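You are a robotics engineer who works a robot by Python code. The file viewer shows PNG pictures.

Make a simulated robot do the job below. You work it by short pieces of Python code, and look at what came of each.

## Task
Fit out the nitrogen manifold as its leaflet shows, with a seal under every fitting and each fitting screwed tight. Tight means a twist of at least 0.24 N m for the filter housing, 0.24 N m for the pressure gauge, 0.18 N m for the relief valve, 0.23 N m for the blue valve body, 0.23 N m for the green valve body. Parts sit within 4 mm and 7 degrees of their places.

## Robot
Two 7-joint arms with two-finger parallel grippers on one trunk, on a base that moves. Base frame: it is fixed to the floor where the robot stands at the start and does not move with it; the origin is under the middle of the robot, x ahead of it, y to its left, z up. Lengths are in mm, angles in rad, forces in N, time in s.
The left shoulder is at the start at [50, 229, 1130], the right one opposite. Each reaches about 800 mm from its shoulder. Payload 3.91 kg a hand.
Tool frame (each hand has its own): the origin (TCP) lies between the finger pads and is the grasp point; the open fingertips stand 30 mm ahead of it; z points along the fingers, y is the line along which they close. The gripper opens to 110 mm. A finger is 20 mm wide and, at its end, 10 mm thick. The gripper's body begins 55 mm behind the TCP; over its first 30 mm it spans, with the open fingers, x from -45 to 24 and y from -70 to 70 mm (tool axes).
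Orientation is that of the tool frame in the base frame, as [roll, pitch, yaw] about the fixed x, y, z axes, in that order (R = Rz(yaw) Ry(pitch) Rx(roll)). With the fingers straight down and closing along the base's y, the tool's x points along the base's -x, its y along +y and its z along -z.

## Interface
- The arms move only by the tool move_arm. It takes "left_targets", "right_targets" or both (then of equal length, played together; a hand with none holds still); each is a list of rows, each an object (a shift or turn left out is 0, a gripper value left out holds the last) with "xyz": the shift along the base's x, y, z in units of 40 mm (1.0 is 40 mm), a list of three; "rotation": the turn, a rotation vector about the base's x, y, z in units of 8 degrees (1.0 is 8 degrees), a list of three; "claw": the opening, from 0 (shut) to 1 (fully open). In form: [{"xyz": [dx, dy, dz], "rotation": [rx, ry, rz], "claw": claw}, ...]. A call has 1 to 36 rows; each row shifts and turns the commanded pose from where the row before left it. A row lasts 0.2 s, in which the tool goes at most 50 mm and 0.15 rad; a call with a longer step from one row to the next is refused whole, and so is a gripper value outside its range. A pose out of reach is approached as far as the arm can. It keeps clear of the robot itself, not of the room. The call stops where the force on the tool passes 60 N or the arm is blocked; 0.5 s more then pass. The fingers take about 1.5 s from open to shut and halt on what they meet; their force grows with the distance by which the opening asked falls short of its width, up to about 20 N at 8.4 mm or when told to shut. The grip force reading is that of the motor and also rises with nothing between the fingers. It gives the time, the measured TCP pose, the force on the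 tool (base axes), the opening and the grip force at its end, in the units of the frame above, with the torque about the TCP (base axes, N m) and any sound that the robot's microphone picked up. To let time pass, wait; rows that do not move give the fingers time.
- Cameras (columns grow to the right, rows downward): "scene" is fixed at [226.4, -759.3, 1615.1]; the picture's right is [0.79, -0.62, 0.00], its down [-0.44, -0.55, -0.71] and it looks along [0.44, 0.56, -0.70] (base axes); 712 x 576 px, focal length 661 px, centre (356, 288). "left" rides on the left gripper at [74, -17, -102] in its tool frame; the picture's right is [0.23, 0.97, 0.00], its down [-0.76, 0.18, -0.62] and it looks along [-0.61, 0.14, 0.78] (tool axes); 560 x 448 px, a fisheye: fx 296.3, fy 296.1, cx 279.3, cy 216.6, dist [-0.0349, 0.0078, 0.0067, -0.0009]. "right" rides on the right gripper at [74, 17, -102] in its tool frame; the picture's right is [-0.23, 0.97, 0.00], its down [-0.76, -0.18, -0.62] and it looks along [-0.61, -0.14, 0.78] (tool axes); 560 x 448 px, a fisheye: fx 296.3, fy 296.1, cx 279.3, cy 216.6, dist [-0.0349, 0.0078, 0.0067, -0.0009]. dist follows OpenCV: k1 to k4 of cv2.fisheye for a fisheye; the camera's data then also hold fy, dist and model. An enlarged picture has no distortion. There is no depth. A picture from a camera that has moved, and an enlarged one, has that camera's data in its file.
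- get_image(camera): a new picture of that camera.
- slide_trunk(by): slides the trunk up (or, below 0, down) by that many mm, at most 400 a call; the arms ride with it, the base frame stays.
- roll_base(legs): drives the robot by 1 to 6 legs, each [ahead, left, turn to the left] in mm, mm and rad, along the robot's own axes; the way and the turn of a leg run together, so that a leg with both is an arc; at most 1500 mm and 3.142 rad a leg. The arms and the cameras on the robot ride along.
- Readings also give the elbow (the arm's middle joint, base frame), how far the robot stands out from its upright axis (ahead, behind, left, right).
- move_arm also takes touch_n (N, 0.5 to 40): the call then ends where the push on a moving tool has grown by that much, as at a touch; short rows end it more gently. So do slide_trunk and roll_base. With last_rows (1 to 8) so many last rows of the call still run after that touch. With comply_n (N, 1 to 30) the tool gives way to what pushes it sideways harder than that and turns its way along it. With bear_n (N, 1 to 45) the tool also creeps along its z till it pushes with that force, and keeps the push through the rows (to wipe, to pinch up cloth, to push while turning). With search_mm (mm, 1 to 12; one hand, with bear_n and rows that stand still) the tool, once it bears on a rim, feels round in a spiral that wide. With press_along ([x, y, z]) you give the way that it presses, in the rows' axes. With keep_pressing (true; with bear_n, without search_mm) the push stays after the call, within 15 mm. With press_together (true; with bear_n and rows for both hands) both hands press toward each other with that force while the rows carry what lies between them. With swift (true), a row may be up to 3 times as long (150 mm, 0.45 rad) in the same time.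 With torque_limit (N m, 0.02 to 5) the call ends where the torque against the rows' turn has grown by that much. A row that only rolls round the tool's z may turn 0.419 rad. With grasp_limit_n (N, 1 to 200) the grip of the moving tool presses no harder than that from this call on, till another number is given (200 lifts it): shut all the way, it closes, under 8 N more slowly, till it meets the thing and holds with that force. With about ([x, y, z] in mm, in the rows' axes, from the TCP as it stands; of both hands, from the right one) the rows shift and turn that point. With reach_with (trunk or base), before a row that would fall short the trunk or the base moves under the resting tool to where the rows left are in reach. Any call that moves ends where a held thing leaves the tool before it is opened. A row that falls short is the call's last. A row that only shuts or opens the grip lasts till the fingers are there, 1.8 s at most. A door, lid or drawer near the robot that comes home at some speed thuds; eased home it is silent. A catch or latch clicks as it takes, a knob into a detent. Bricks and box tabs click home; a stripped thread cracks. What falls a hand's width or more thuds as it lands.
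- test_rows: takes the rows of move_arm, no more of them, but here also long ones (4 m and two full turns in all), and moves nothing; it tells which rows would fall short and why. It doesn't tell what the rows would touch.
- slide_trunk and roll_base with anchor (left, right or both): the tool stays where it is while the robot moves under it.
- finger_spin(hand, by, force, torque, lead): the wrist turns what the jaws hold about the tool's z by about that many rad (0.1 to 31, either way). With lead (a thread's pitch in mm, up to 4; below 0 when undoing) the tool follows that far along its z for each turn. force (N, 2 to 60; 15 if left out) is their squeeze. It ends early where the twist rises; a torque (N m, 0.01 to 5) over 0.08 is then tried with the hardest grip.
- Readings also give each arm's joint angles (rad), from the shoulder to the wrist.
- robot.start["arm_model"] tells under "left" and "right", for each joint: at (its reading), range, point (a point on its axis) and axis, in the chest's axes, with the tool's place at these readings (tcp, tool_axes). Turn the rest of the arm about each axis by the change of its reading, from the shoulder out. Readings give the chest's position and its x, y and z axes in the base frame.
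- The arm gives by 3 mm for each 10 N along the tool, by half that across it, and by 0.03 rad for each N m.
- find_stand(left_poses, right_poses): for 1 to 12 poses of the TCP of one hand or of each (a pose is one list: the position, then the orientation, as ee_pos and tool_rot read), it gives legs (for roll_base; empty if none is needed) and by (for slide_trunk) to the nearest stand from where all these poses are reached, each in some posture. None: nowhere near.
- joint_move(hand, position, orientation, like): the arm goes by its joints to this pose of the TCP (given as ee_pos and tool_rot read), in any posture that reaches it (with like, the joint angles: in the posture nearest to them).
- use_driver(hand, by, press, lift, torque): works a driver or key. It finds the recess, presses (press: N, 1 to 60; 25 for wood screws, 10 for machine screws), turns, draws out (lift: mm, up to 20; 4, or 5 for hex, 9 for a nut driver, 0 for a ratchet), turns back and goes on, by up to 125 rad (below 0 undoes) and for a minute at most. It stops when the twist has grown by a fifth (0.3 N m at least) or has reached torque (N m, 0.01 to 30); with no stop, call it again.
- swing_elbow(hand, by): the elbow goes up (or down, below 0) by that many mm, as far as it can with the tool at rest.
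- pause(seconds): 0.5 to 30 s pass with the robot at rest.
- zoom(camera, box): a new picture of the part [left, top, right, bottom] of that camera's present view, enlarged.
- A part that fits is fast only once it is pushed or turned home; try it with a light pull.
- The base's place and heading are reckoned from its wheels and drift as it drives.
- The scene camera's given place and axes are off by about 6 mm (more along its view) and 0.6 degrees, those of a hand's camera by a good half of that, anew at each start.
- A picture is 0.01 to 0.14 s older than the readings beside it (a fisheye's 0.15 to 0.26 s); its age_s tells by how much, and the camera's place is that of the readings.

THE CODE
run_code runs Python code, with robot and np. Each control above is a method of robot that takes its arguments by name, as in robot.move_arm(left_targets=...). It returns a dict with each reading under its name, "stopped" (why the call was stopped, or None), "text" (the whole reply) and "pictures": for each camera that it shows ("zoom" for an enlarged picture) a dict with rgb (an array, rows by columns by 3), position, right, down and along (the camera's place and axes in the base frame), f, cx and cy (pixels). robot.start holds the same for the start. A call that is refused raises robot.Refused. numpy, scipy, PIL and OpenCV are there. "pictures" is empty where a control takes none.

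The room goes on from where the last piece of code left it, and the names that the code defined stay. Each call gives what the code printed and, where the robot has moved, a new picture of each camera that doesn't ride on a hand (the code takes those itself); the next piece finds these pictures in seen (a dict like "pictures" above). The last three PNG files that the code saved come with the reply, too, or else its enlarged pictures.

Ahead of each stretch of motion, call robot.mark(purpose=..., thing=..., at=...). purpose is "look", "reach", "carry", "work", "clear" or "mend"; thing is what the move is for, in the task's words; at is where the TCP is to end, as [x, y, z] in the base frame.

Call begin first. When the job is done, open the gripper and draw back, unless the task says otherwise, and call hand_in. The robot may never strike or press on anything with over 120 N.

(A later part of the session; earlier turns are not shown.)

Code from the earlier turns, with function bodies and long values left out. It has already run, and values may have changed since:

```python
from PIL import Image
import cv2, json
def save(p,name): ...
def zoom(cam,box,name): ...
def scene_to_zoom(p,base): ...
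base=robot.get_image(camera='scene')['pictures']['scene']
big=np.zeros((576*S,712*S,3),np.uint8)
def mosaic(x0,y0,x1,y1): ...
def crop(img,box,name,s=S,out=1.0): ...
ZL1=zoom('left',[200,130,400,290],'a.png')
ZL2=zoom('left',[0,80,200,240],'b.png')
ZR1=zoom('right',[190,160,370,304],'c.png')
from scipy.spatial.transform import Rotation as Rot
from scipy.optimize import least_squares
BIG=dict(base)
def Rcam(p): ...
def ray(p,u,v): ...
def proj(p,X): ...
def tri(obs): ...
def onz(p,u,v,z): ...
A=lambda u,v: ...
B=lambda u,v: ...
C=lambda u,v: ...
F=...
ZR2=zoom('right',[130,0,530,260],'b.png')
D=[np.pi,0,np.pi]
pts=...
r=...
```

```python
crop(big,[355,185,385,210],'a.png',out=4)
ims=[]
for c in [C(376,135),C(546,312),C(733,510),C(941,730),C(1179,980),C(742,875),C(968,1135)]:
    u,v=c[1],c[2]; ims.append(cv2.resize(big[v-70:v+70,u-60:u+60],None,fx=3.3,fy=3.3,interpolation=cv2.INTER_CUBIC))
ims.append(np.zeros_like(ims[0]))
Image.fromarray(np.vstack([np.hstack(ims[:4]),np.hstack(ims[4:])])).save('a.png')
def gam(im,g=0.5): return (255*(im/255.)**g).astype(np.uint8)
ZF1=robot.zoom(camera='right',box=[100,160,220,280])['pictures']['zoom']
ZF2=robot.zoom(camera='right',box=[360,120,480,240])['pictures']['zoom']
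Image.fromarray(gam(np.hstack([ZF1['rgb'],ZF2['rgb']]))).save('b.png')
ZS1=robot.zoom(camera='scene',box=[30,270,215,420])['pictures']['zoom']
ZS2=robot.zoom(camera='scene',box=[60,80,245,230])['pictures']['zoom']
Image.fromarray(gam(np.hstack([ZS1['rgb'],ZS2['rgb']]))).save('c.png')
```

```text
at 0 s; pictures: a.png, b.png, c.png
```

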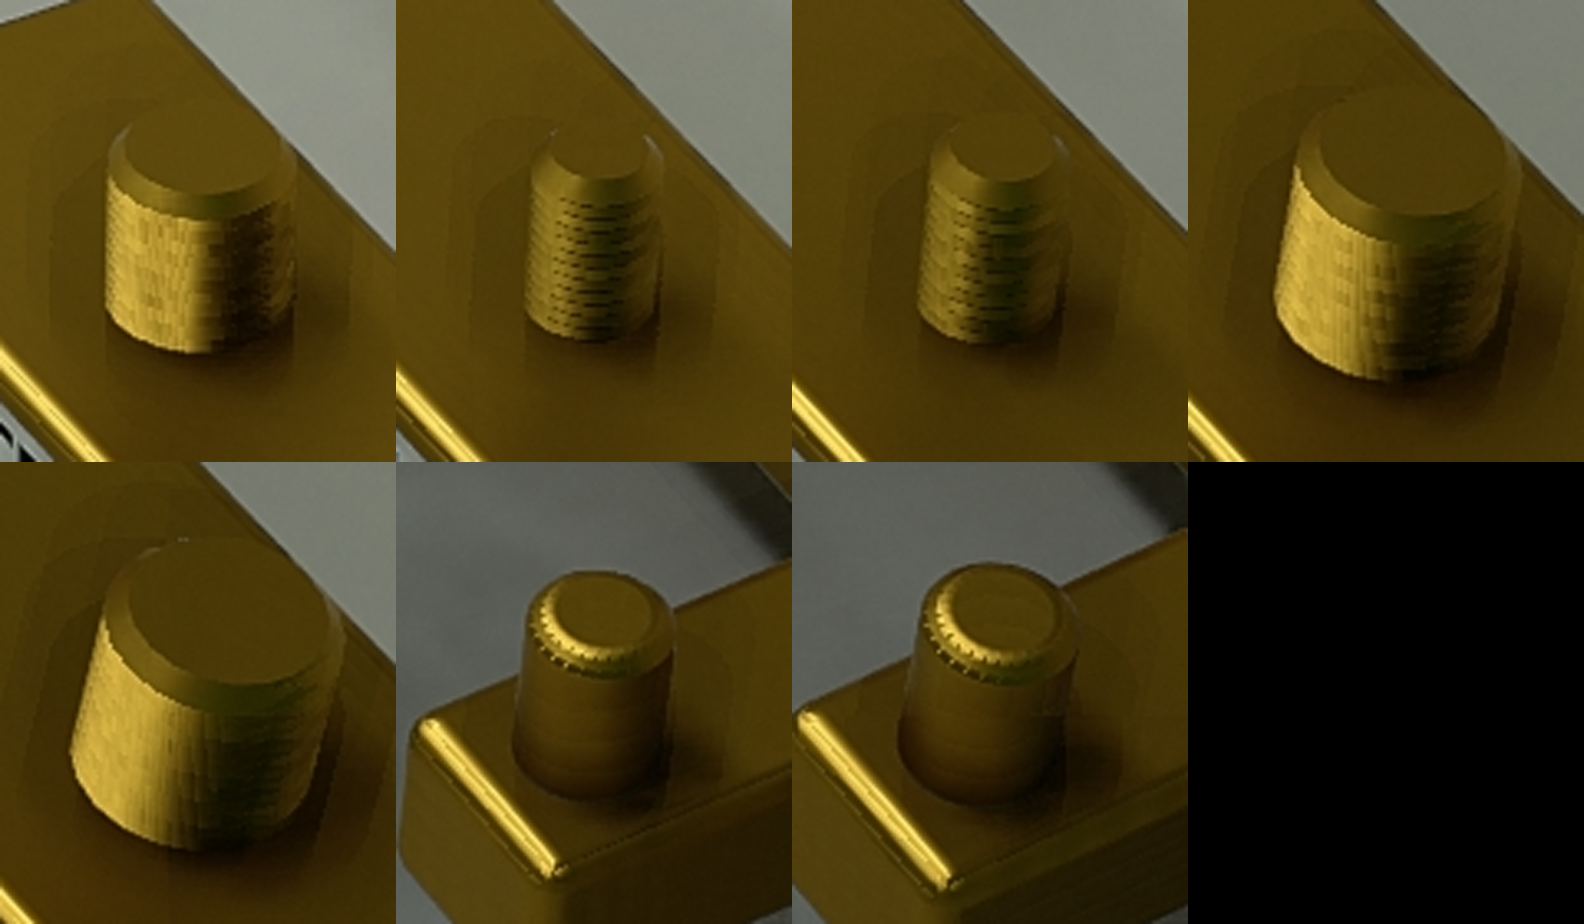

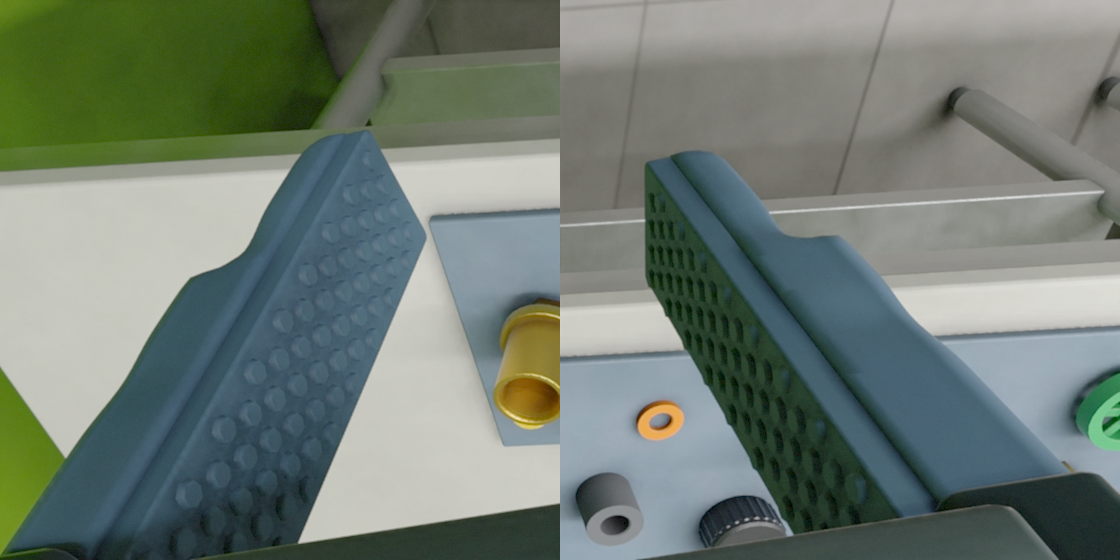

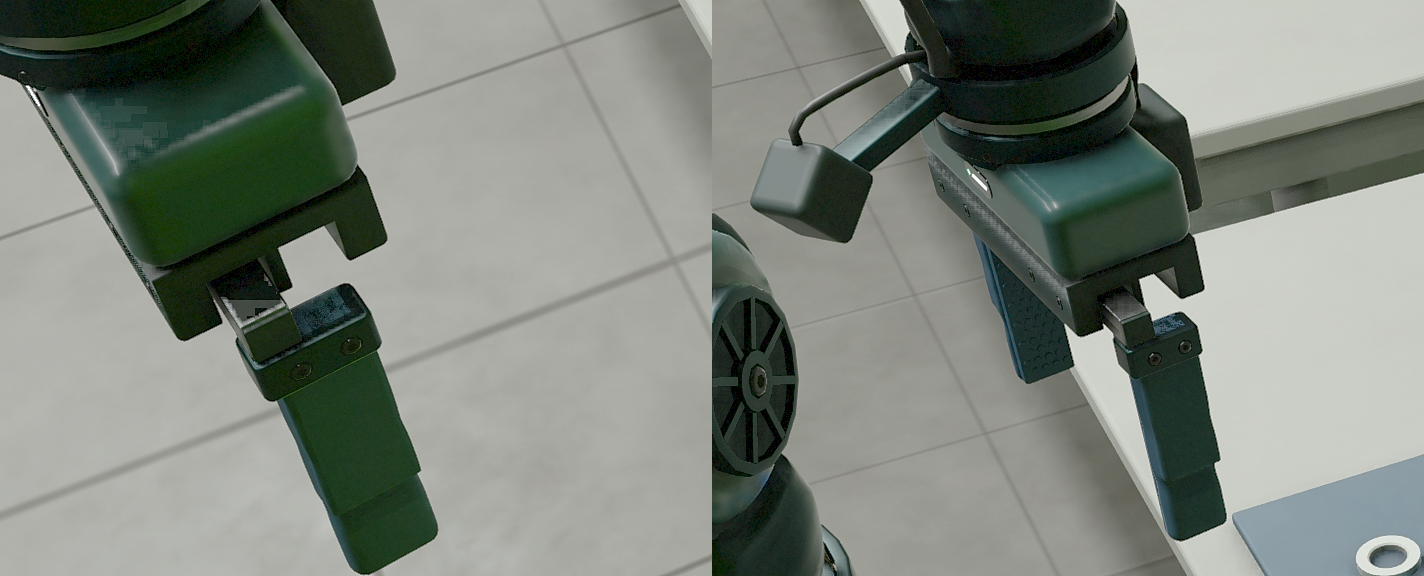

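```python
def Rt(rpy): return Rot.from_euler('xyz',rpy).as_matrix()
st=robot.start
Pr=np.array(st['right_ee_pos']); Rr=Rt(st['right_tool_rot'])
for p,uv,X in [(ZF1,(367,132),(10,-55,30)),(ZF1,(426,238),(-10,-55,30)),(ZF2,(87,163),(10,55,30)),(ZF2,(88,283),(-10,55,30))]:
    o,d=ray(p,*uv); ot=Rr.T@(o-Pr); dt=Rr.T@d
    print(proj(p,Pr+Rr@np.array(X)),uv, ot+dt*(30-ot[2])/dt[2])
print(ot, Rr.T@Rcam(ZF1))
def smooth_rows(P,rot=None,claw=None,vmax=44.,acc=16.,blend=40.,minrows=2,rspan=(0,1),cspan=(0,1),claw0=None):
    """P: list of points from the present commanded place; returns rows along a rounded path"""
    P=[np.array(p,float) for p in P]
    Q=[P[0]]
    for p in P[1:]:
        if np.linalg.norm(p-Q[-1])>1e-6: Q.append(p)
    P=Q
    pts=[P[0]]
    for i in range(1,len(P)-1):
        a,b,c=P[i-1],P[i],P[i+1]
        bl=blend[i-1] if hasattr(blend,'__len__') else blend
        la=np.linalg.norm(b-a); lc=np.linalg.norm(c-b)
        r1=min(bl,la*(0.5 if i>1 else 0.9)); r2=min(bl,lc*(0.5 if i<len(P)-2 else 0.9))
        s=b+(a-b)*r1/la; e=b+(c-b)*r2/lc
        for t in np.linspace(0,1,15): pts.append((1-t)**2*s+2*t*(1-t)*b+t*t*e)
    pts.append(P[-1]); pts=np.array(pts)
    sl=np.r_[0,np.cumsum(np.linalg.norm(np.diff(pts,axis=0),axis=1))]; L=sl[-1]
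    rot=np.zeros(3) if rot is None else np.array(rot,float)
    n=minrows
    while True:
        k=np.arange(n); w=np.minimum(np.minimum((k+0.6)*acc,(n-k-0.4)*acc),vmax)
        s=np.r_[0,np.cumsum(w)]/w.sum()
        tt=np.clip((np.linspace(0,1,n+1)-rspan[0])/(rspan[1]-rspan[0]),0,1)
        rs=0.6*tt+0.4*(tt*tt*(3-2*tt))
        if w.sum()>=L and np.diff(rs).max()*np.linalg.norm(rot)<=0.148: break
        n+=1
    X=np.c_[[np.interp(s*L,sl,pts[:,j]) for j in range(3)]].T if L>0 else np.tile(P[0],(n+1,1))
    rows=[]
    for i in range(n):
        r={'xyz':((X[i+1]-X[i])/40).tolist(),'rotation':(rot*(rs[i+1]-rs[i])/np.radians(8)).tolist()}
        if claw is not None and (i+1)/n>=cspan[0]: r['claw']=float(claw)
        rows.append(r)
    return rows,X
rows,X=smooth_rows([[481,-7,1090],[380,310,1120]])
print(len(rows)); print(robot.test_rows(left_targets=rows)['text'])
robot.mark(purpose='clear',thing='left hand, out of the way of the manifold',at=[380,310,1120])
r=robot.move_arm(left_targets=rows); print(r['text'])
robot.mark(purpose='reach',thing='seals on the mat (step up to the bench)',at=[567,-200,1152])
r=robot.roll_base(legs=[[285,105,0]]); print(r['text'])
```

```text
[[390.11 117.95]] (367, 132) [  8.64 -59.16  30.  ]
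[[449.36 230.35]] (426, 238) [-10.54 -59.02  30.  ]
[[102.81 151.17]] (87, 163) [ 8.71 52.81 30.  ]
[[101.73 272.98]] (88, 283) [-11.32  52.93  30.  ]
[  74.02   15.52 -101.28] [[-0.23 -0.76 -0.61]
 [ 0.97 -0.18 -0.14]
 [-0.   -0.62  0.78]]
11
every row is in reach
t: 2.7
left_ee_pos: [378.5, 312.1, 1121.3]
left_tool_rot: [-3.142, 0.003, -3.141]
left_wrist_force: [0.9, 0.0, 0.1]
left_torque: [0.0, -0.01, 0.02]
left_opening: 110.1
left_gripper_force: 0.1
left_joint angles: [1.976, 1.148, -1.454, 1.911, -1.232, 1.963, -2.302]
left_elbow: [183.3, 501.2, 1188.0]
right_ee_pos: [282.7, -305.6, 1152.4]
right_tool_rot: [-3.141, 0.001, 3.14]
right_wrist_force: [-0.3, 0.2, -0.1]
right_torque: [0.04, 0.03, 0.0]
right_opening: 110.2
right_gripper_force: 0.0
right_joint angles: [-0.014, 2.012, 0.616, 2.152, -0.862, 1.763, -2.342]
right_elbow: [68.6, -503.8, 1269.5]
left joints allow a turn about the tool's z of: [0.698, -5.411]
trunk travel left (down, up): [-350.0, 153.0]
robot x, y, heading: [-0.6, 0.3, -0.001]
stands out: [428.0, 295.0, 568.0, 577.0]
chest position: [-0.7, -0.3, 1129.9]
chest axes: [[1.0, 0.0, 0.0], [0.0, 1.0, 0.0], [0.0, 0.0, 1.0]]
t: 5.0
left_ee_pos: [668.9, 413.0, 1120.8]
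left_tool_rot: [3.141, -0.001, 3.138]
left_wrist_force: [0.1, 0.1, 0.6]
left_torque: [0.01, -0.02, 0.01]
left_opening: 110.1
left_gripper_force: 0.1
left_joint angles: [1.976, 1.147, -1.454, 1.909, -1.232, 1.965, -2.3]
left_elbow: [475.3, 604.5, 1189.4]
right_ee_pos: [570.7, -205.1, 1153.2]
right_tool_rot: [-3.141, 0.001, 3.135]
right_wrist_force: [-0.2, -0.6, 0.3]
right_torque: [-0.05, 0.04, 0.03]
right_opening: 110.2
right_gripper_force: 0.0
right_joint angles: [-0.014, 2.014, 0.616, 2.152, -0.862, 1.763, -2.342]
right_elbow: [352.7, -402.8, 1274.6]
trunk travel left (down, up): [-350.0, 153.0]
robot x, y, heading: [286.3, 100.0, -0.006]
stands out: [428.0, 295.0, 568.0, 577.0]
chest position: [288.9, 103.8, 1128.6]
chest axes: [[1.0, -0.0044, -0.0002], [0.0044, 1.0, -0.0001], [0.0002, 0.0001, 1.0]]
at 5 s; pictures: scene
```

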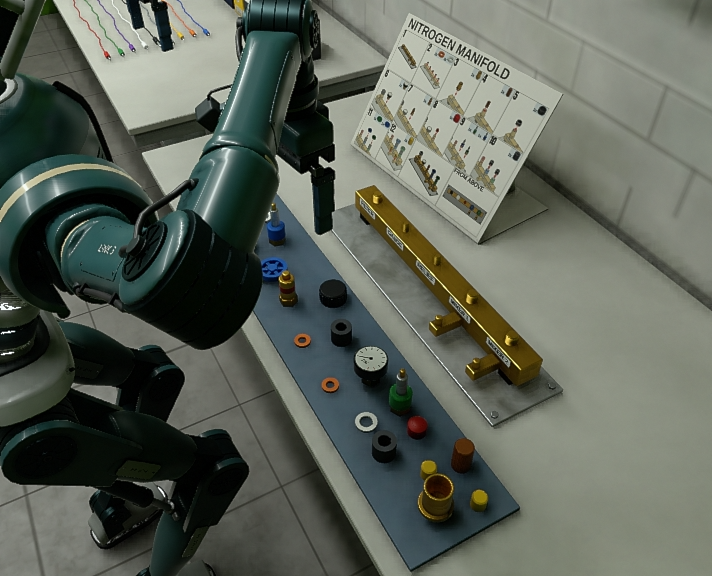

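```python
LOG=[]
def snap(cam='right'):
    r=robot.get_image(camera=cam); p=r['pictures'][cam]
    return r,p
r,p=snap(); print({k:v for k,v in r.items() if k not in('pictures','text')})
R1=p
Image.fromarray(cv2.resize(p['rgb'],None,fx=2,fy=2,interpolation=cv2.INTER_CUBIC)).save('a.png')
print({k:v for k,v in p.items() if k!='rgb'})
last=r
```

```text
{'stopped': None, 'taken': ''}
{'position': array([ 496.3, -187.2, 1256.2]), 'right': array([ 0.23,  0.97, -0.  ]), 'down': array([ 0.76, -0.18,  0.62]), 'along': array([ 0.61, -0.15, -0.78]), 'f': 296.3, 'cx': 279.3, 'cy': 216.6, 'fy': 296.1, 'dist': array([-0.03,  0.01,  0.01, -0.  ]), 'model': 'fisheye', 'age_s': 0.249}
at 5 s; pictures: a.png
```

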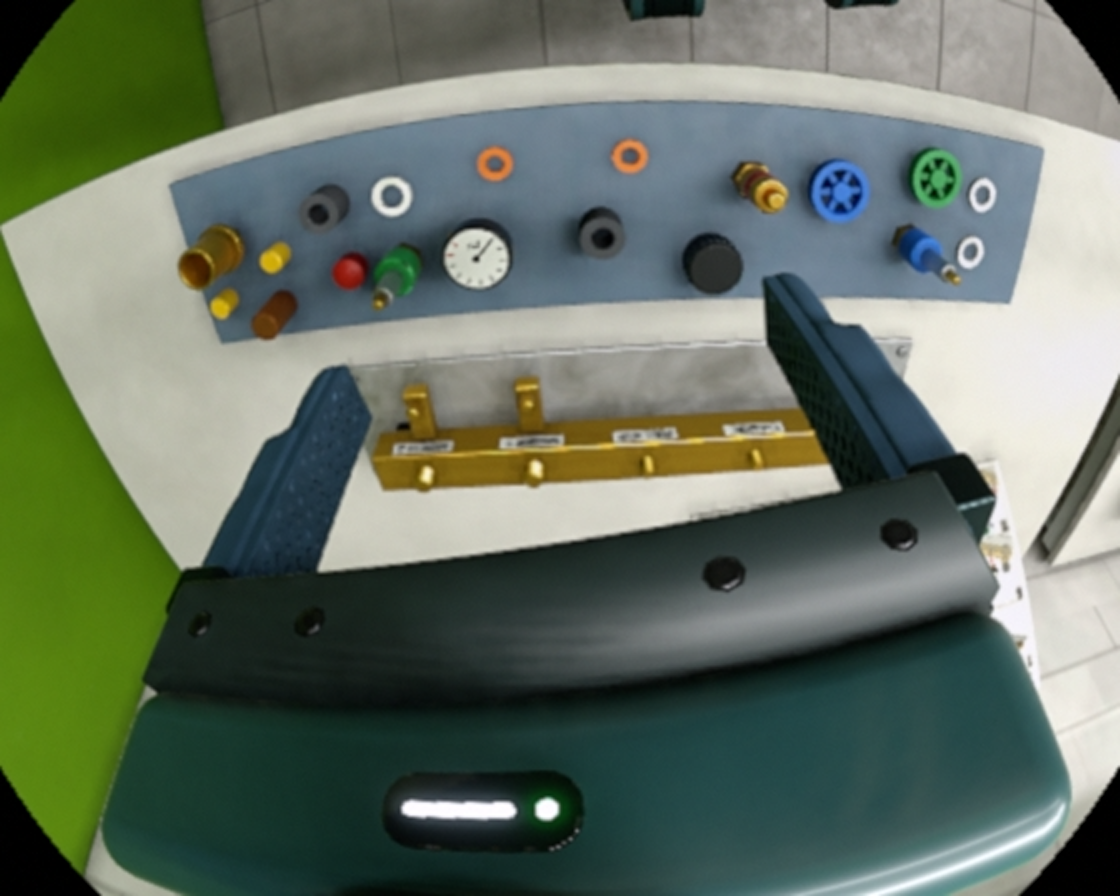

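```python
from scipy.ndimage import map_coordinates, gaussian_filter
def circ(c,r,n=72,a0=0,a1=2*np.pi,R=None):
    a=np.linspace(a0,a1,n,endpoint=False); q=np.c_[r*np.cos(a),r*np.sin(a),0*a]
    if R is not None: q=q@R.T
    return np.array(c)+q
def patch(p,uv,m,sig):
    x0,y0=np.maximum(np.floor(uv.min(0)-m).astype(int),0); x1,y1=np.ceil(uv.max(0)+m).astype(int)
    im=p['rgb'][y0:y1,x0:x1].astype(float); im=np.sqrt(im/255.)*255
    return gaussian_filter(im,(sig,sig,0)),np.array([x0,y0])
def edges(p,uv,nrm,w,sig=1.0):
    im,o=patch(p,uv,w+8,sig)
    t=np.arange(-w-1,w+1.01,0.5)
    xy=uv[:,None,:]+t[None,:,None]*nrm[:,None,:]-o-0.5
    v=np.stack([map_coordinates(im[...,k],[xy[...,1],xy[...,0]],order=1,mode='nearest') for k in range(3)],-1)
    g=np.linalg.norm(v[:,4:]-v[:,:-4],axis=-1); tt=t[2:-2]
    g2=g*np.exp(-0.5*(tt/(1.0*w))**2)
    i=np.clip(g2.argmax(1),1,len(tt)-2); k=np.arange(len(uv))
    a,b,c=g[k,i-1],g[k,i],g[k,i+1]; d=np.clip(0.5*(a-c)/np.minimum(a-2*b+c,-1e-6),-1,1)
    return uv+(tt[i]+0.5*d)[:,None]*nrm,b
def onzs(p,uv,z):
    d=np.c_[(uv[:,0]-p['cx'])/p['f'],(uv[:,1]-p['cy'])/p['f'],np.ones(len(uv))]@Rcam(p).T
    o=np.array(p['position']); return o+d*((z-o[2])/d[:,2])[:,None]
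def fitcirc(p,c,r,ws=(7,4,2.5),sig=1.0,fixr=False,arc=(0,2*np.pi),n=90):
    c=np.array(c,float)
    for w in ws:
        uv=proj(p,circ(c,r,n,*arc)); uv2=proj(p,circ(c,r,n,arc[0]+1e-3,arc[1]+1e-3)); tg=uv2-uv
        nrm=np.c_[tg[:,1],-tg[:,0]]; nrm/=np.linalg.norm(nrm,axis=1)[:,None]
        e,g=edges(p,uv,nrm,w,sig); X=onzs(p,e,c[2]); wt=np.minimum(g/np.median(g),1)
        mmpp=np.linalg.norm(c-p['position'])/p['f']
        f=lambda q: wt*(np.hypot(X[:,0]-q[0],X[:,1]-q[1])-(r if fixr else q[2]))/mmpp
        s=least_squares(f,[c[0],c[1],r],loss='cauchy',f_scale=0.6); c[:2]=s.x[:2]
        if not fixr: r=s.x[2]
    return c,r,np.median(np.abs(s.fun))
def tile(p,curves,size=300,marg=25,g=0.7,pts=None,label=None):
    uvs=[proj(p,c) for c in curves]; al=np.vstack(uvs); c=(al.min(0)+al.max(0))/2; h=(al.max(0)-al.min(0)).max()/2+marg
    k=size/(2*h); M=np.array([[k,0,size/2-k*(c[0]-0.5)-0.5],[0,k,size/2-k*(c[1]-0.5)-0.5]])
    im=gam(cv2.warpAffine(p['rgb'],M,(size,size),flags=cv2.INTER_CUBIC),g).copy()
    for uv in uvs:
        for q in (uv-c)*k+size/2-0.5: cv2.circle(im,(int(q[0]*16),int(q[1]*16)),10,(255,0,255),-1,cv2.LINE_AA,4)
    if label: cv2.putText(im,label,(4,16),0,0.55,(255,255,0),1,cv2.LINE_AA)
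    return im
def sheet(tiles,name,nc=5):
    tiles=list(tiles)
    while len(tiles)%nc: tiles.append(np.zeros_like(tiles[0]))
    Image.fromarray(np.vstack([np.hstack(tiles[i:i+nc]) for i in range(0,len(tiles),nc)])).save(name)
# name: click, z guess, radius in px (horizontal)
G={'w1':(A(275.5,269),806,51),'w2':(A(443,216),806,49),'w3':(B(338,519),806,67),'o1':(A(674,960),806,48.5),'o2':(B(122,297),806,52),
'gw':(A(312,363),820,86),'bw':(A(495,523),820,88),'cap':(A(860,650),828,76),'s1':(A(907,880),833,64),'s2':(B(446,634),833,75),
'gauge':(B(366,140),852,94),'y1':(B(714,788),826,36),'y2':(B(1019,968),826,38),'el':(B(927,667),852,50),'hous':(B(774,912),868,88),'red':(B(646,525),826,34)}
OBS_S={}; T=[]
for k,(o,z,rp) in G.items():
    c=onz(*o,z); r=rp*((c-BIG['position'])@BIG['along'])/BIG['f']
    c,r,e=fitcirc(BIG,c,r,ws=(5,3,2)); OBS_S[k]=(proj(BIG,c)[0],r,c); print(k,c,round(r*2,2),round(e,2)); T.append(tile(BIG,[circ(c,r,36)],label=k))
sheet(T,'a.png',4)
```

```text
w1 [656.22 161.05 806.  ] 31.95 0.14
w2 [713.1 150.2 806. ] 31.89 0.14
w3 [ 573.36 -342.33  806.  ] 32.05 0.12
o1 [ 589.62 -157.96  806.  ] 26.01 0.1
o2 [ 571.94 -257.09  806.  ] 26.02 0.09
gw [633.84  98.4  820.  ] 51.56 0.18
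bw [638.52   2.97 820.  ] 51.59 0.2
cap [ 686.33 -110.88  828.  ] 41.84 0.55
s1 [ 641.76 -193.33  833.  ] 33.78 0.12
s2 [ 561.82 -395.59  833.  ] 33.85 0.12
gauge [ 628.12 -284.56  852.  ] 46.03 0.1
y1 [ 586.83 -459.16  826.  ] 17.89 0.35
y2 [ 608.87 -531.63  826.  ] 18.0 0.36
el [ 631.1  -475.83  852.  ] 24.3 0.53
hous [ 557.55 -503.66  868.  ] 36.45 0.32
red [ 620.78 -398.42  826.  ] 16.69 0.4
at 5 s; pictures: a.png
```

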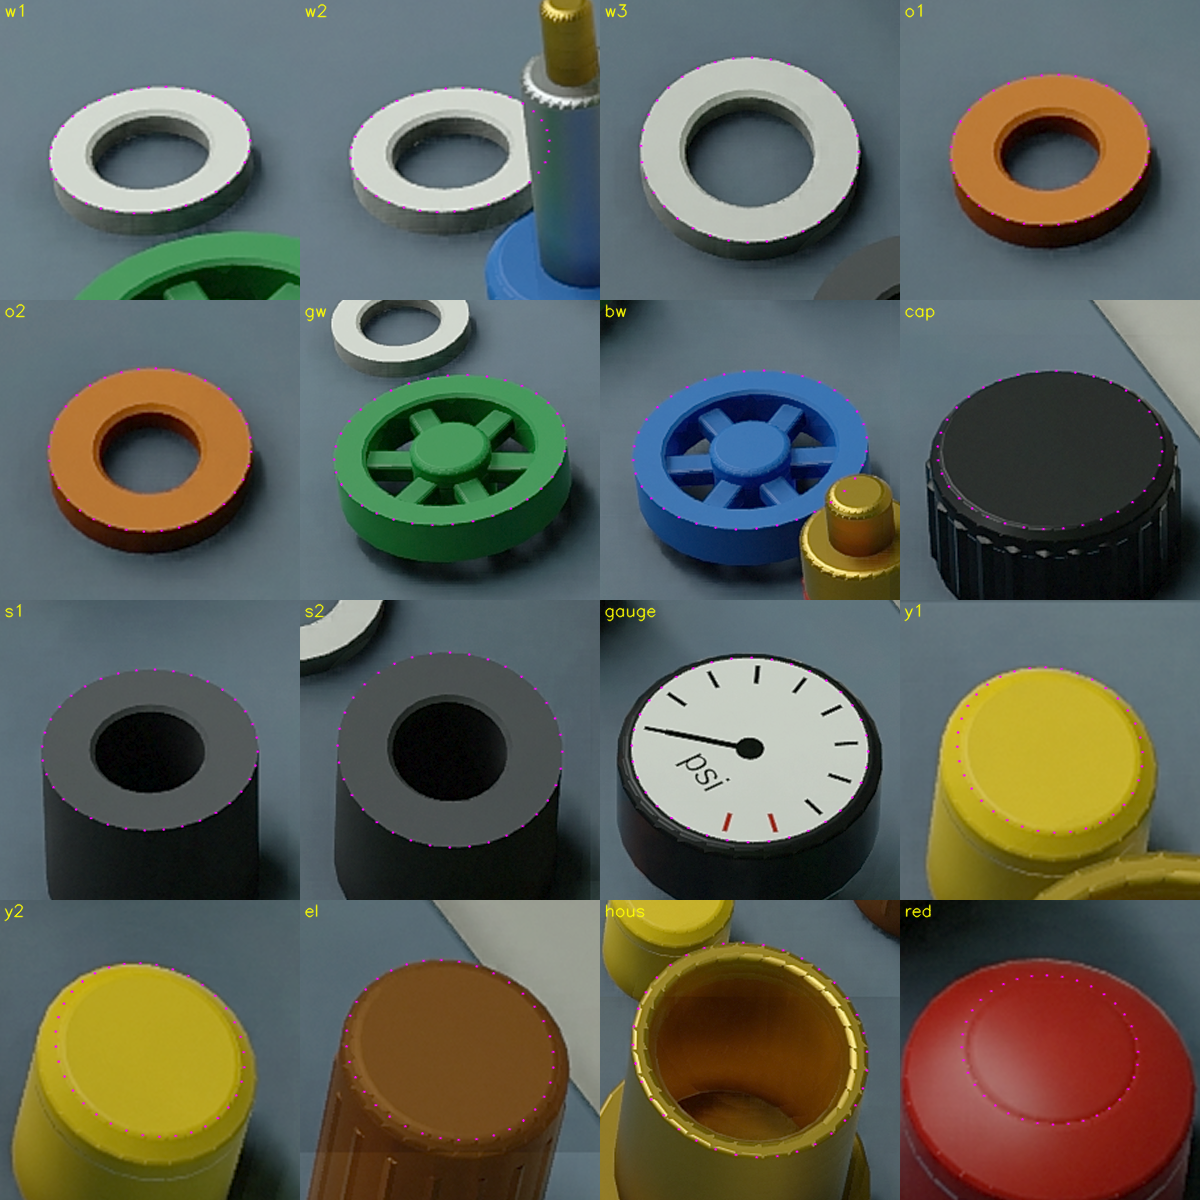

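```python
def zoom_at(cam,uv,half=47):
    W,H=(560,448) if cam!='scene' else (712,576)
    hx=half if cam!='scene' else half*712/576
    x=float(np.clip(uv[0],hx,W-hx)); y=float(np.clip(uv[1],half,H-half))
    return robot.zoom(camera=cam,box=[int(round(x-hx)),int(round(y-half)),int(round(x+hx)),int(round(y+half))])['pictures']['zoom']
clk={'w1':(982,195),'w2':(970,252),'w3':(391,197),'o1':(630,156),'o2':(495,164),'gw':(937,179),'bw':(841,192),'s1':(603,238),'s2':(320,213),'gauge':(477,258)}
VIEWS=[]; T=[]; vw={'pose':R1,'obs':{}}
for k,uv in clk.items():
    uv=np.array(uv)/2; p=zoom_at('right',uv); c=onz(R1,*uv,OBS_S[k][2][2])
    c,r,e=fitcirc(p,c,OBS_S[k][1],ws=(10,6,4),sig=1.5); print(k,c,round(2*r,2),round(e,2),p['f'])
    d=(c-p['position'])@Rcam(p); vw['obs'][k]=d/np.linalg.norm(d); T.append(tile(p,[circ(c,r,36)],label=k))
VIEWS.append(vw); sheet(T,'a.png')
```

```text
w1 [664.97 170.99 806.  ] 32.96 0.11 652.5
w2 [723.2  160.61 806.  ] 32.94 0.1 757.8
w3 [ 581.96 -344.11  806.  ] 32.69 0.06 1262.3
o1 [ 597.85 -156.17  806.  ] 26.48 0.06 1264.8
o2 [ 580.33 -257.33  806.  ] 26.54 0.08 1293.5
gw [642.42 106.97 820.  ] 52.84 0.04 747.0
bw [647.42   9.27 820.  ] 52.82 0.09 1030.8
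s1 [ 651.39 -190.49  833.  ] 34.4 0.1 1490.4
s2 [ 570.82 -396.83  833.  ] 34.31 0.1 1184.8
gauge [ 637.99 -283.    852.  ] 46.94 0.04 1501.1
at 5 s; pictures: a.png
```

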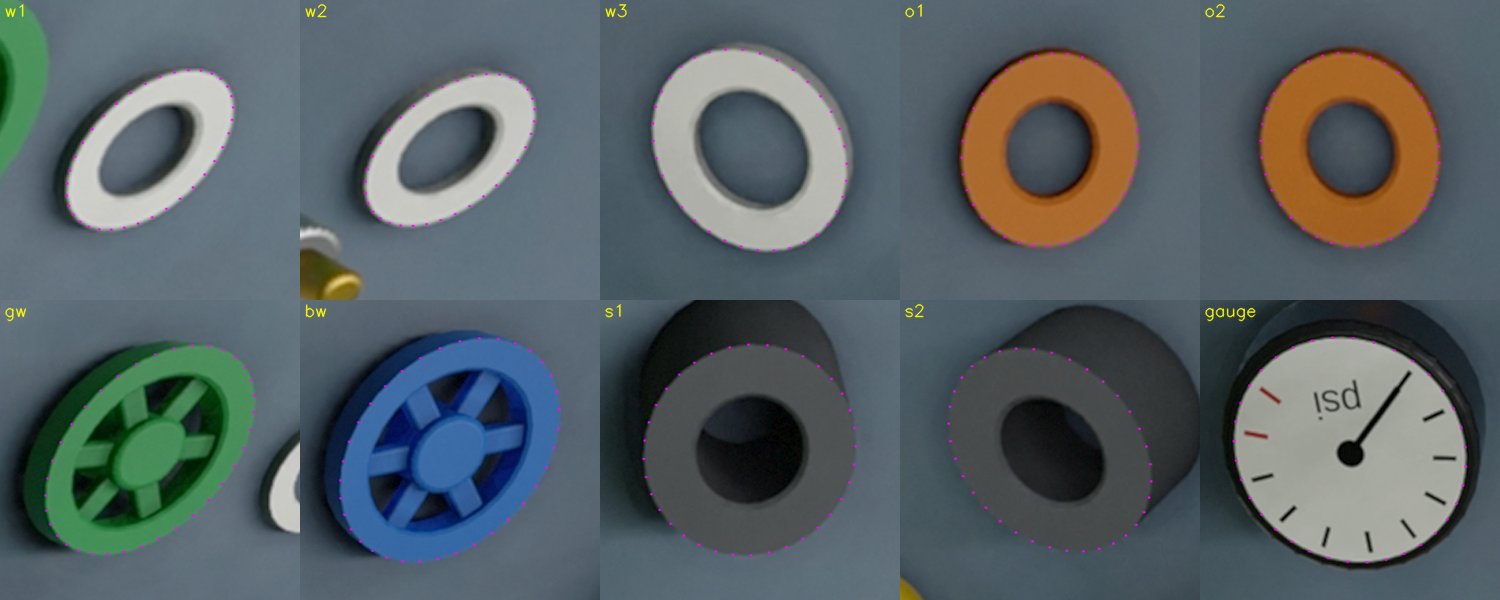

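```python
last={'right_ee_pos':[570.7,-205.1,1153.2],'right_tool_rot':[-3.141,0.001,3.135],'right_opening':110.2,'right_joint angles':[-0.014,2.014,0.616,2.152,-0.862,1.763,-2.342],'chest position':[288.9,103.8,1128.6],'chest axes':[[1.0,-0.0044,-0.0002],[0.0044,1.0,-0.0001],[0.0002,0.0001,1.0]]}
VIEWS[0]['tcp']=(np.array(last['right_ee_pos']),Rt(last['right_tool_rot']))
HE_t=np.array([74.2,16.8,-102.]); HE_R=Rr.T@Rcam(ZF1)
def cray(p,u,v):
    d=np.array([(u+0.5-p['cx'])/p['f'],(v+0.5-p['cy'])/p['f'],1]); return d/np.linalg.norm(d)
FING=[(cray(ZF1,367,132),1,-1,110.1),(cray(ZF1,426,238),-1,-1,110.1),(cray(ZF2,87,163),1,1,110.1),(cray(ZF2,88,283),-1,1,110.1)]
SOBS={k:cray(BIG,*(OBS_S[k][0]-0.5)) for k in clk}
ZG={'w1':'seal','w2':'seal','w3':'seal','o1':'seal','o2':'seal','gw':'wheel','bw':'wheel','s1':'sl','s2':'sl','gauge':'gauge'}
PT={k:OBS_S[k][2].copy() for k in clk}
CAL={'s':np.zeros(6),'h':np.zeros(6),'f':np.zeros(2)}
EXTRA=[]
def corr(p,q):
    R=Rcam(p); R2=R@Rot.from_rotvec(q[3:]/1000).as_matrix()
    o=dict(p); o.update(position=np.array(p['position'])+R@q[:3],right=R2[:,0],down=R2[:,1],along=R2[:,2]); return o
def ang(p,X,d):
    q=(X-p['position'])@Rcam(p); n=np.linalg.norm(q); return np.cross(q/n,d)*n
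def BA(verbose=True):
    ks=list(PT); zs=sorted(set(ZG[k] for k in ks)); nv=len(VIEWS)
    x0=np.r_[CAL['s'],CAL['h'],CAL['f'],np.concatenate([PT[k][:2] for k in ks]),[np.mean([PT[k][2] for k in ks if ZG[k]==z]) for z in zs],np.concatenate([v.get('d',np.zeros(6)) for v in VIEWS])]
    def un(x):
        i=14+2*len(ks); Z=dict(zip(zs,x[i:i+len(zs)]))
        return x[:6],x[6:12],x[12:14],{k:np.r_[x[14+2*j:16+2*j],Z[ZG[k]]] for j,k in enumerate(ks)},x[i+len(zs):].reshape(nv,6),Z
    def f(x,rep=False):
        s,h,fg,P,dv,Z=un(x); out=[s[:3]/10,s[3:]/12,h[:3]/3,h[3:]/6,fg/np.array([0.7,0.5]),(dv[:,:3]/0.5).ravel(),(dv[:,3:]/1.2).ravel()]
        ps=corr(BIG,s); e={k:ang(ps,P[k],d) for k,d in SOBS.items()}; out+= [v/0.12 for v in e.values()]
        if rep: print('scene',{k:round(float(np.linalg.norm(v)),2) for k,v in e.items()})
        for v,d_ in zip(VIEWS,dv):
            ph=corr(corr(v['pose'],d_),h); e={k:ang(ph,P[k],d) for k,d in v['obs'].items()}; out+=[q/0.15 for q in e.values()]
            if rep: print('view',d_,{k:round(float(np.linalg.norm(v)),2) for k,v in e.items()})
        pt=corr({'position':HE_t,'right':HE_R[:,0],'down':HE_R[:,1],'along':HE_R[:,2]},h)
        e=[ang(pt,np.array([sx*(10+fg[1]),sy*(op/2+fg[0]),30]),d) for d,sx,sy,op in FING]; out+=[q/0.4 for q in e]
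        if rep: print('fing',[round(float(np.linalg.norm(v)),2) for v in e])
        for fn in EXTRA: out.append(np.atleast_1d(fn(P,Z)))
        return np.concatenate(out)
    s=least_squares(f,x0,loss='soft_l1'); a,h,fg,P,dv,Z=un(s.x); CAL.update(s=a,h=h,f=fg); PT.update(P)
    for v,d_ in zip(VIEWS,dv): v['d']=d_
    cov=np.linalg.inv(s.jac.T@s.jac); sd=np.sqrt(np.diag(cov))
    if verbose:
        f(s.x,True); print(CAL); print({k:round(float(v),2) for k,v in Z.items()},'sd z',sd[14+2*len(ks):14+2*len(ks)+len(zs)],'sd xy',sd[14:16],sd[20:22])
        for k in ks: print(k,PT[k],end='; ')
BA()
def Rdown(yaw): return Rot.from_euler('z',yaw,degrees=True).as_matrix()@np.diag([-1.,1,-1])
def rotvec_to(Rfrom,Rto): return Rot.from_matrix(Rto@Rfrom.T).as_rotvec()
P0=np.array(last['right_ee_pos']); R0=Rt(last['right_tool_rot'])
rows,X=smooth_rows([P0,[PT['o1'][0],PT['o1'][1],980],[PT['o1'][0],PT['o1'][1],895]],rot=rotvec_to(R0,Rdown(30)),claw=0.42)
print(len(rows),robot.test_rows(right_targets=rows)['text'])
```

```text
scene {'w1': 0.01, 'w2': 0.0, 'w3': 0.01, 'o1': 0.02, 'o2': 0.04, 'gw': 0.01, 'bw': 0.01, 's1': 0.03, 's2': 0.01, 'gauge': 0.01}
view [ 0.   -0.01 -0.01  0.04 -0.08  0.08] {'w1': 0.02, 'w2': 0.01, 'w3': 0.02, 'o1': 0.03, 'o2': 0.05, 'gw': 0.01, 'bw': 0.02, 's1': 0.05, 's2': 0.01, 'gauge': 0.02}
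fing [0.14, 0.32, 0.05, 0.22]
{'s': array([ 6.35, -0.9 ,  1.01,  6.89, -3.56, -5.05]), 'h': array([ 1.67, -1.67,  1.3 ,  0.89, -0.79, -1.33]), 'f': array([ 0.34, -0.25])}
{'gauge': 854.88, 'seal': 811.55, 'sl': 836.63, 'wheel': 824.66} sd z [6.08 6.64 6.31 6.49] sd xy [3.46 5.28] [2.46 1.08]
w1 [661.06 165.73 811.55]; w2 [718.21 155.5  811.55]; w3 [ 579.94 -340.22  811.55]; o1 [ 595.46 -155.45  811.55]; o2 [ 578.23 -254.91  811.55]; gw [639.22 103.36 824.66]; bw [644.24   7.35 824.66]; s1 [ 648.67 -189.14  836.63]; s2 [ 569.3  -392.81  836.63]; gauge [ 635.66 -280.49  854.88]; 9 every row is in reach
at 5 s; pictures: scene
```

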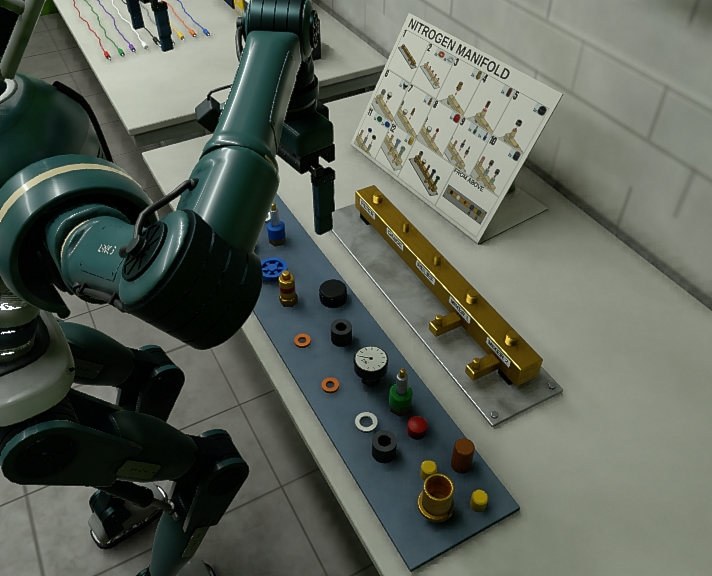

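```python
STORE={}
for k,uv in {'S5':(426,478),'S4':(535,472),'S3':(648,466),'S2':(757,459),'O2':(413,412),'O1':(527,404),'bv':(935,262),'gv':(392,282),'rel':(765,192),'cap':(713,264),'red':(351,271),'y1':(274,259),'y2':(224,304),'el':(272,316),'hous':(208,258)}.items():
    STORE[k]=zoom_at('right',np.array(uv)/2)
AM=robot.start['arm_model']['right']
def FK(r):
    q=np.array(r['right_joint angles'])-np.array(AM['at']); R=np.eye(3); t=np.zeros(3)
    for a,p,d in zip(AM['axis'],AM['point'],q):
        a=np.array(a)/np.linalg.norm(a); Rj=Rot.from_rotvec(a*d).as_matrix(); p=np.array(p)
        t=t+R@(p-Rj@p); R=R@Rj
    Cx=np.array(r['chest axes']).T
    return Cx@(R@np.array(AM['tcp'])+t)+np.array(r['chest position']),Cx@R@np.array(AM['tool_axes']).T
CMD={'p':P0.copy(),'R':R0.copy()}
def show(r):
    R=Rt(r['right_tool_rot']); e=Rot.from_matrix(R@np.diag([-1.,1,-1])).as_euler('ZYX',degrees=True)
    print('t',r['t'],'pos',r['right_ee_pos'],'cmd',CMD['p'],'yaw/tilt',e,'F',r['right_wrist_force'],'T',r['right_torque'],'open',r['right_opening'],'grip',r['right_gripper_force'],'j',r['right_joint angles'],'chest',r['chest position'],'STOP' if r['stopped'] else '',r['stopped'] or '')
    known=('t:','left','right_','trunk travel','robot x','stands out','chest')
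    for l in r['text'].split('\n'):
        if not l.startswith(known): print('   >',l)
def run(rows,**kw):
    global last
    r=robot.move_arm(right_targets=rows,**kw); last=r
    for w in rows:
        CMD['p']=CMD['p']+40*np.array(w.get('xyz',[0,0,0])); CMD['R']=Rot.from_rotvec(np.radians(8)*np.array(w.get('rotation',[0,0,0]))).as_matrix()@CMD['R']
    show(r); LOG.append((CMD['p'].copy(),{k:v for k,v in r.items() if k!='pictures'})); return r
robot.mark(purpose='reach',thing='orange seal',at=[595,-155,837])
rows,X=smooth_rows([P0,[PT['o1'][0],PT['o1'][1],980],[PT['o1'][0],PT['o1'][1],882]],rot=rotvec_to(R0,Rdown(30)),claw=0.40)
r=run(rows); print(r['pictures'].keys(),FK(r)[0])
r,R2=snap(); Image.fromarray(cv2.resize(R2['rgb'],None,fx=2,fy=2,interpolation=cv2.INTER_CUBIC)).save('a.png')
Rl=Rt(last['right_tool_rot']); print(Rl.T@(R2['position']-last['right_ee_pos']),Rot.from_matrix(HE_R.T@Rl.T@Rcam(R2)).as_rotvec()*1000)
```

```text
t 7.3 pos [595.1, -153.0, 880.3] cmd [ 595.46 -155.45  882.  ] yaw/tilt [30.11  0.17  0.03] F [0.4, -0.4, -0.2] T [0.01, 0.05, -0.01] open 44.2 grip 0.1 j [-0.817, 2.206, 0.44, 2.374, -1.595, 0.946, -2.471] chest [289.3, 104.0, 1128.6]  
   > right joints allow a turn about the tool's z of: [5.411, -0.524]
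dict_keys([]) [ 594.76 -152.24  879.27]
[  73.54   16.3  -101.77] [ 0.72 -1.34 -1.66]
at 7 s; pictures: scene, a.png
```

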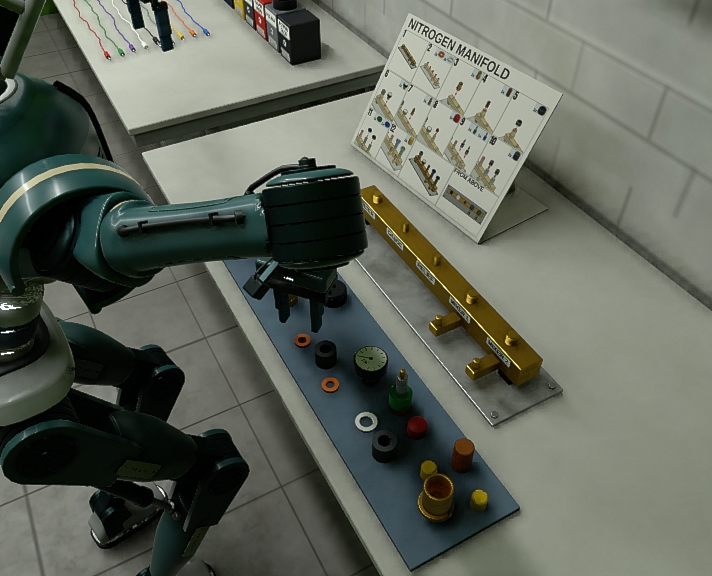

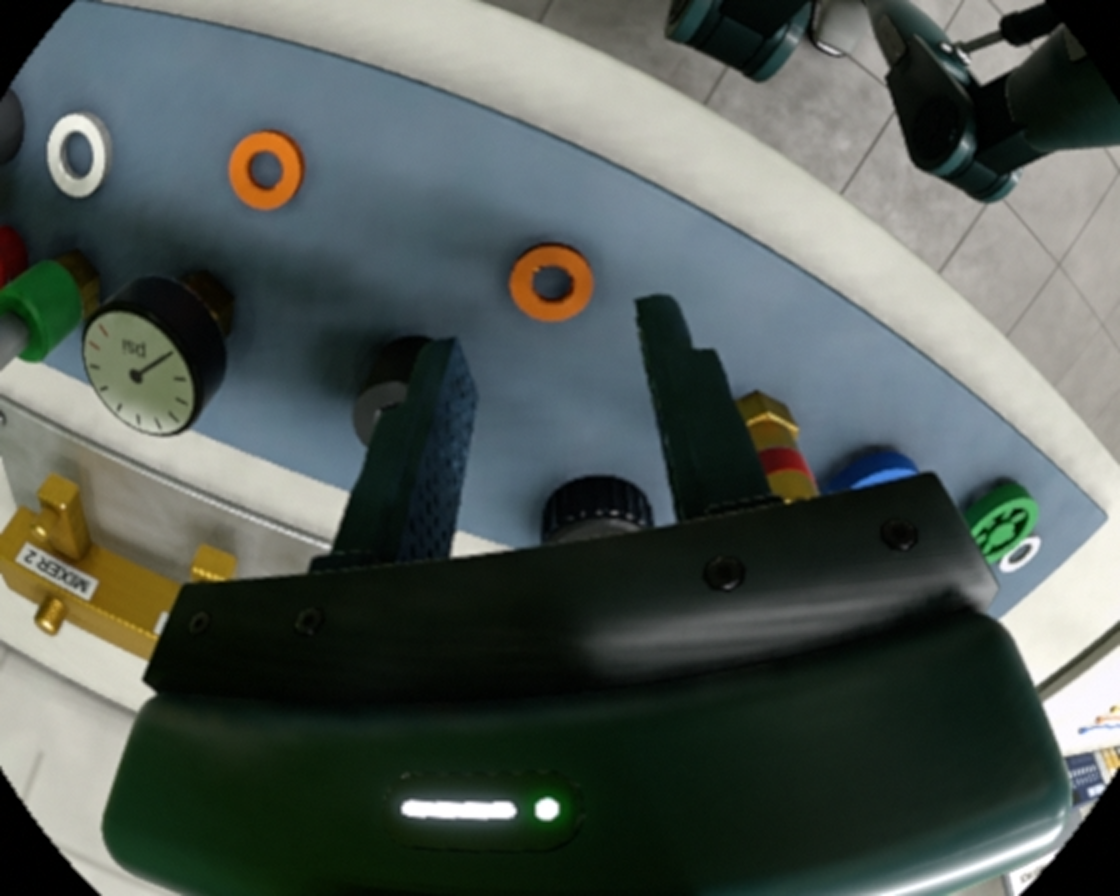

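```python
def SC(p): return corr(p,CAL['s'])
def HC(p): return corr(p,CAL['h'])
z=robot.zoom(camera='scene',box=[240,250,420,400])['pictures']['zoom']
im=gam(z['rgb'],0.6).copy()
for k in ['s1','o1','o2','gauge']:
    for q in proj(SC(z),circ(PT[k],OBS_S[k][1],30)): cv2.circle(im,(int(q[0]),int(q[1])),1,(255,0,255),-1)
Image.fromarray(im).save('a.png')
z=robot.zoom(camera='right',box=[130,100,360,280])['pictures']['zoom']
im=gam(z['rgb'],0.6).copy()
for k in ['s1','o1','o2','gauge']:
    for q in proj(HC(z),circ(PT[k],OBS_S[k][1],30)): cv2.circle(im,(int(q[0]),int(q[1])),1,(255,0,255),-1)
Image.fromarray(im).save('b.png')
```

```text
at 7 s; pictures: a.png, b.png
```

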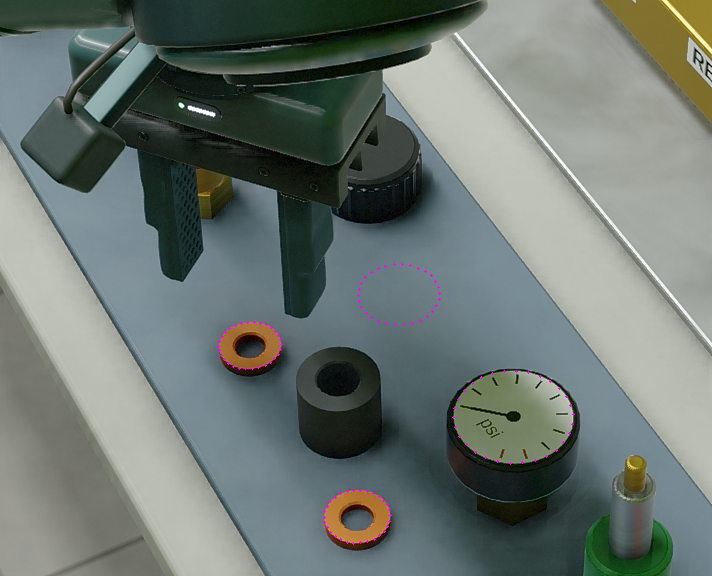

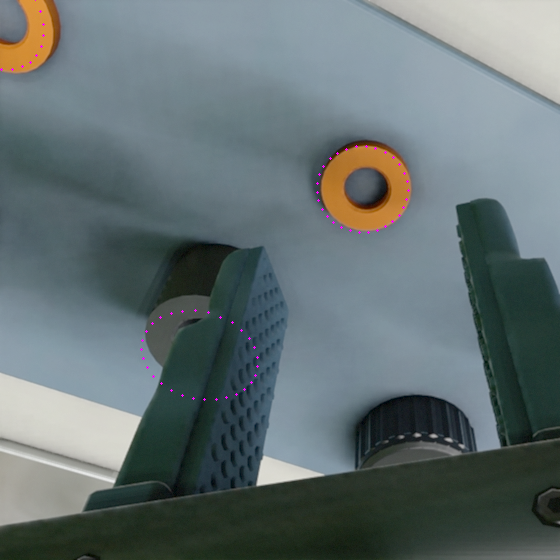

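```python
r=robot.pause(seconds=1.0); last=r; show(r)
z=robot.zoom(camera='scene',box=[240,250,420,400])['pictures']['zoom']
im=gam(z['rgb'],0.6).copy()
for k in ['s1','o1','o2','gauge']:
    for q in proj(SC(z),circ(PT[k],OBS_S[k][1],30)): cv2.circle(im,(int(q[0]),int(q[1])),1,(255,0,255),-1)
Image.fromarray(im).save('a.png'); print(onz(SC(z),338,379,PT['s1'][2]),z['age_s'])
z=robot.zoom(camera='right',box=[130,100,360,280])['pictures']['zoom']
im=gam(z['rgb'],0.6).copy()
for k in ['s1','o1','o2','gauge']:
    for q in proj(HC(z),circ(PT[k],OBS_S[k][1],30)): cv2.circle(im,(int(q[0]),int(q[1])),1,(255,0,255),-1)
Image.fromarray(im).save('b.png')
```

```text
t 8.3 pos [595.1, -153.2, 880.6] cmd [ 595.46 -155.45  882.  ] yaw/tilt [30.    0.23  0.03] F [-0.1, -0.8, 0.2] T [0.01, 0.03, -0.02] open 44.2 grip 0.0 j [-0.815, 2.204, 0.44, 2.374, -1.595, 0.946, -2.473] chest [289.3, 103.9, 1128.6]  
[ 601.83 -210.74  836.63] 0.034
at 8 s; pictures: scene, a.png, b.png
```

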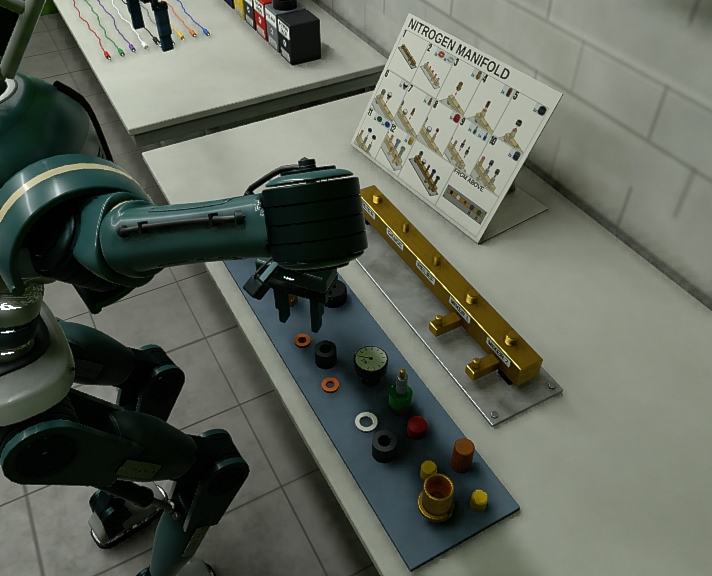

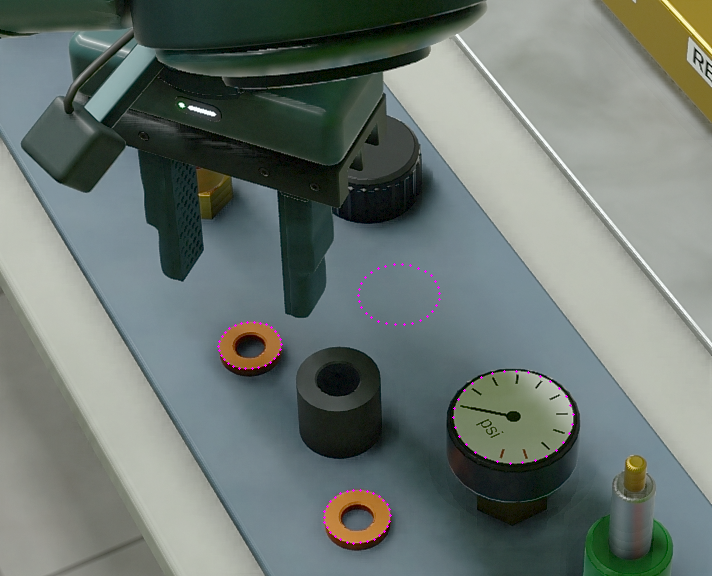

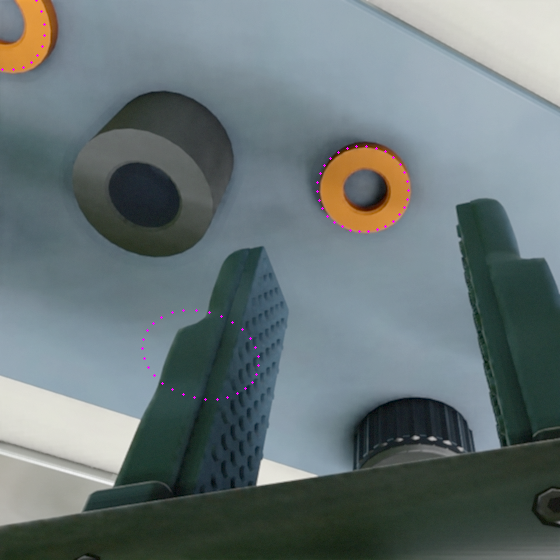

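```python
RAD={k:OBS_S[k][1] for k in OBS_S}
def hfit(k,c0,r0,pf,ws=(14,8,4),half=47,**kw):
    uv=proj(HC(pf),c0)[0]
    ex=np.abs(proj(HC(pf),circ(c0,r0,12))-uv).max()
    p=zoom_at('right',uv,max(half,int(ex*1.35)+4)); pc=HC(p)
    c,r,e=fitcirc(pc,c0,r0,ws=ws,sig=1.5,**kw)
    d=(c-pc['position'])@Rcam(pc)
    return c,r,e,d/np.linalg.norm(d),pc
def hview(names,name='a.png',add=True,ws=(14,8,4)):
    _,pf=snap(); vw={'pose':{k:v for k,v in pf.items() if k!='rgb'},'obs':{},'tcp':(np.array(last['right_ee_pos']),Rt(last['right_tool_rot']))}; T=[]
    for k in names:
        c,r,e,d,pc=hfit(k,PT[k],RAD[k],pf,ws=ws); print(k,c,c-PT[k],round(2*r,2),round(e,2)); vw['obs'][k]=d; T.append(tile(pc,[circ(c,r,36)],label=k))
    if add: VIEWS.append(vw)
    if name: sheet(T,name,min(5,len(T)))
    return vw
def sfit(c0,r0,ws=(7,4,2),**kw):
    p=zoom_at('scene',proj(SC(base),c0)[0],48); pc=SC(p)
    c,r,e=fitcirc(pc,c0,r0,ws=ws,**kw); d=(c-pc['position'])@Rcam(pc)
    return c,r,e,d/np.linalg.norm(d),pc
c,r,e,d,pc=sfit([601.8,-210.7,PT['s1'][2]],RAD['s1']); print(c,2*r,e)
PT['s1b']=c; ZG['s1b']='sl'; SOBS['s1b']=d; RAD['s1b']=r
vw=hview(['o1','o2','w3','gauge','s1b'],ws=(20,10,5,3))
ZF3=zoom_at('right',(228,185)); ZF4=zoom_at('right',(322,165))
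ZS3=zoom_at('scene',(300,315),48)
Image.fromarray(gam(np.hstack([ZF3['rgb'],ZF4['rgb']]),0.45)).save('b.png')
Image.fromarray(cv2.resize(gam(ZS3['rgb'],0.45),None,fx=2,fy=2,interpolation=cv2.INTER_CUBIC)).save('c.png')
```

```text
[ 601.99 -210.63  836.63] 33.85254665948505 0.08131593605720439
o1 [ 595.55 -154.78  811.55] [0.09 0.67 0.  ] 25.72 0.18
o2 [ 578.59 -253.45  811.55] [0.37 1.46 0.  ] 25.75 0.11
w3 [ 580.58 -338.04  811.55] [0.64 2.18 0.  ] 32.01 0.04
gauge [ 635.24 -278.27  854.88] [-0.43  2.21  0.  ] 45.55 0.1
s1b [ 602.05 -209.33  836.63] [0.06 1.3  0.  ] 33.51 0.14
at 8 s; pictures: a.png, b.png, c.png
```

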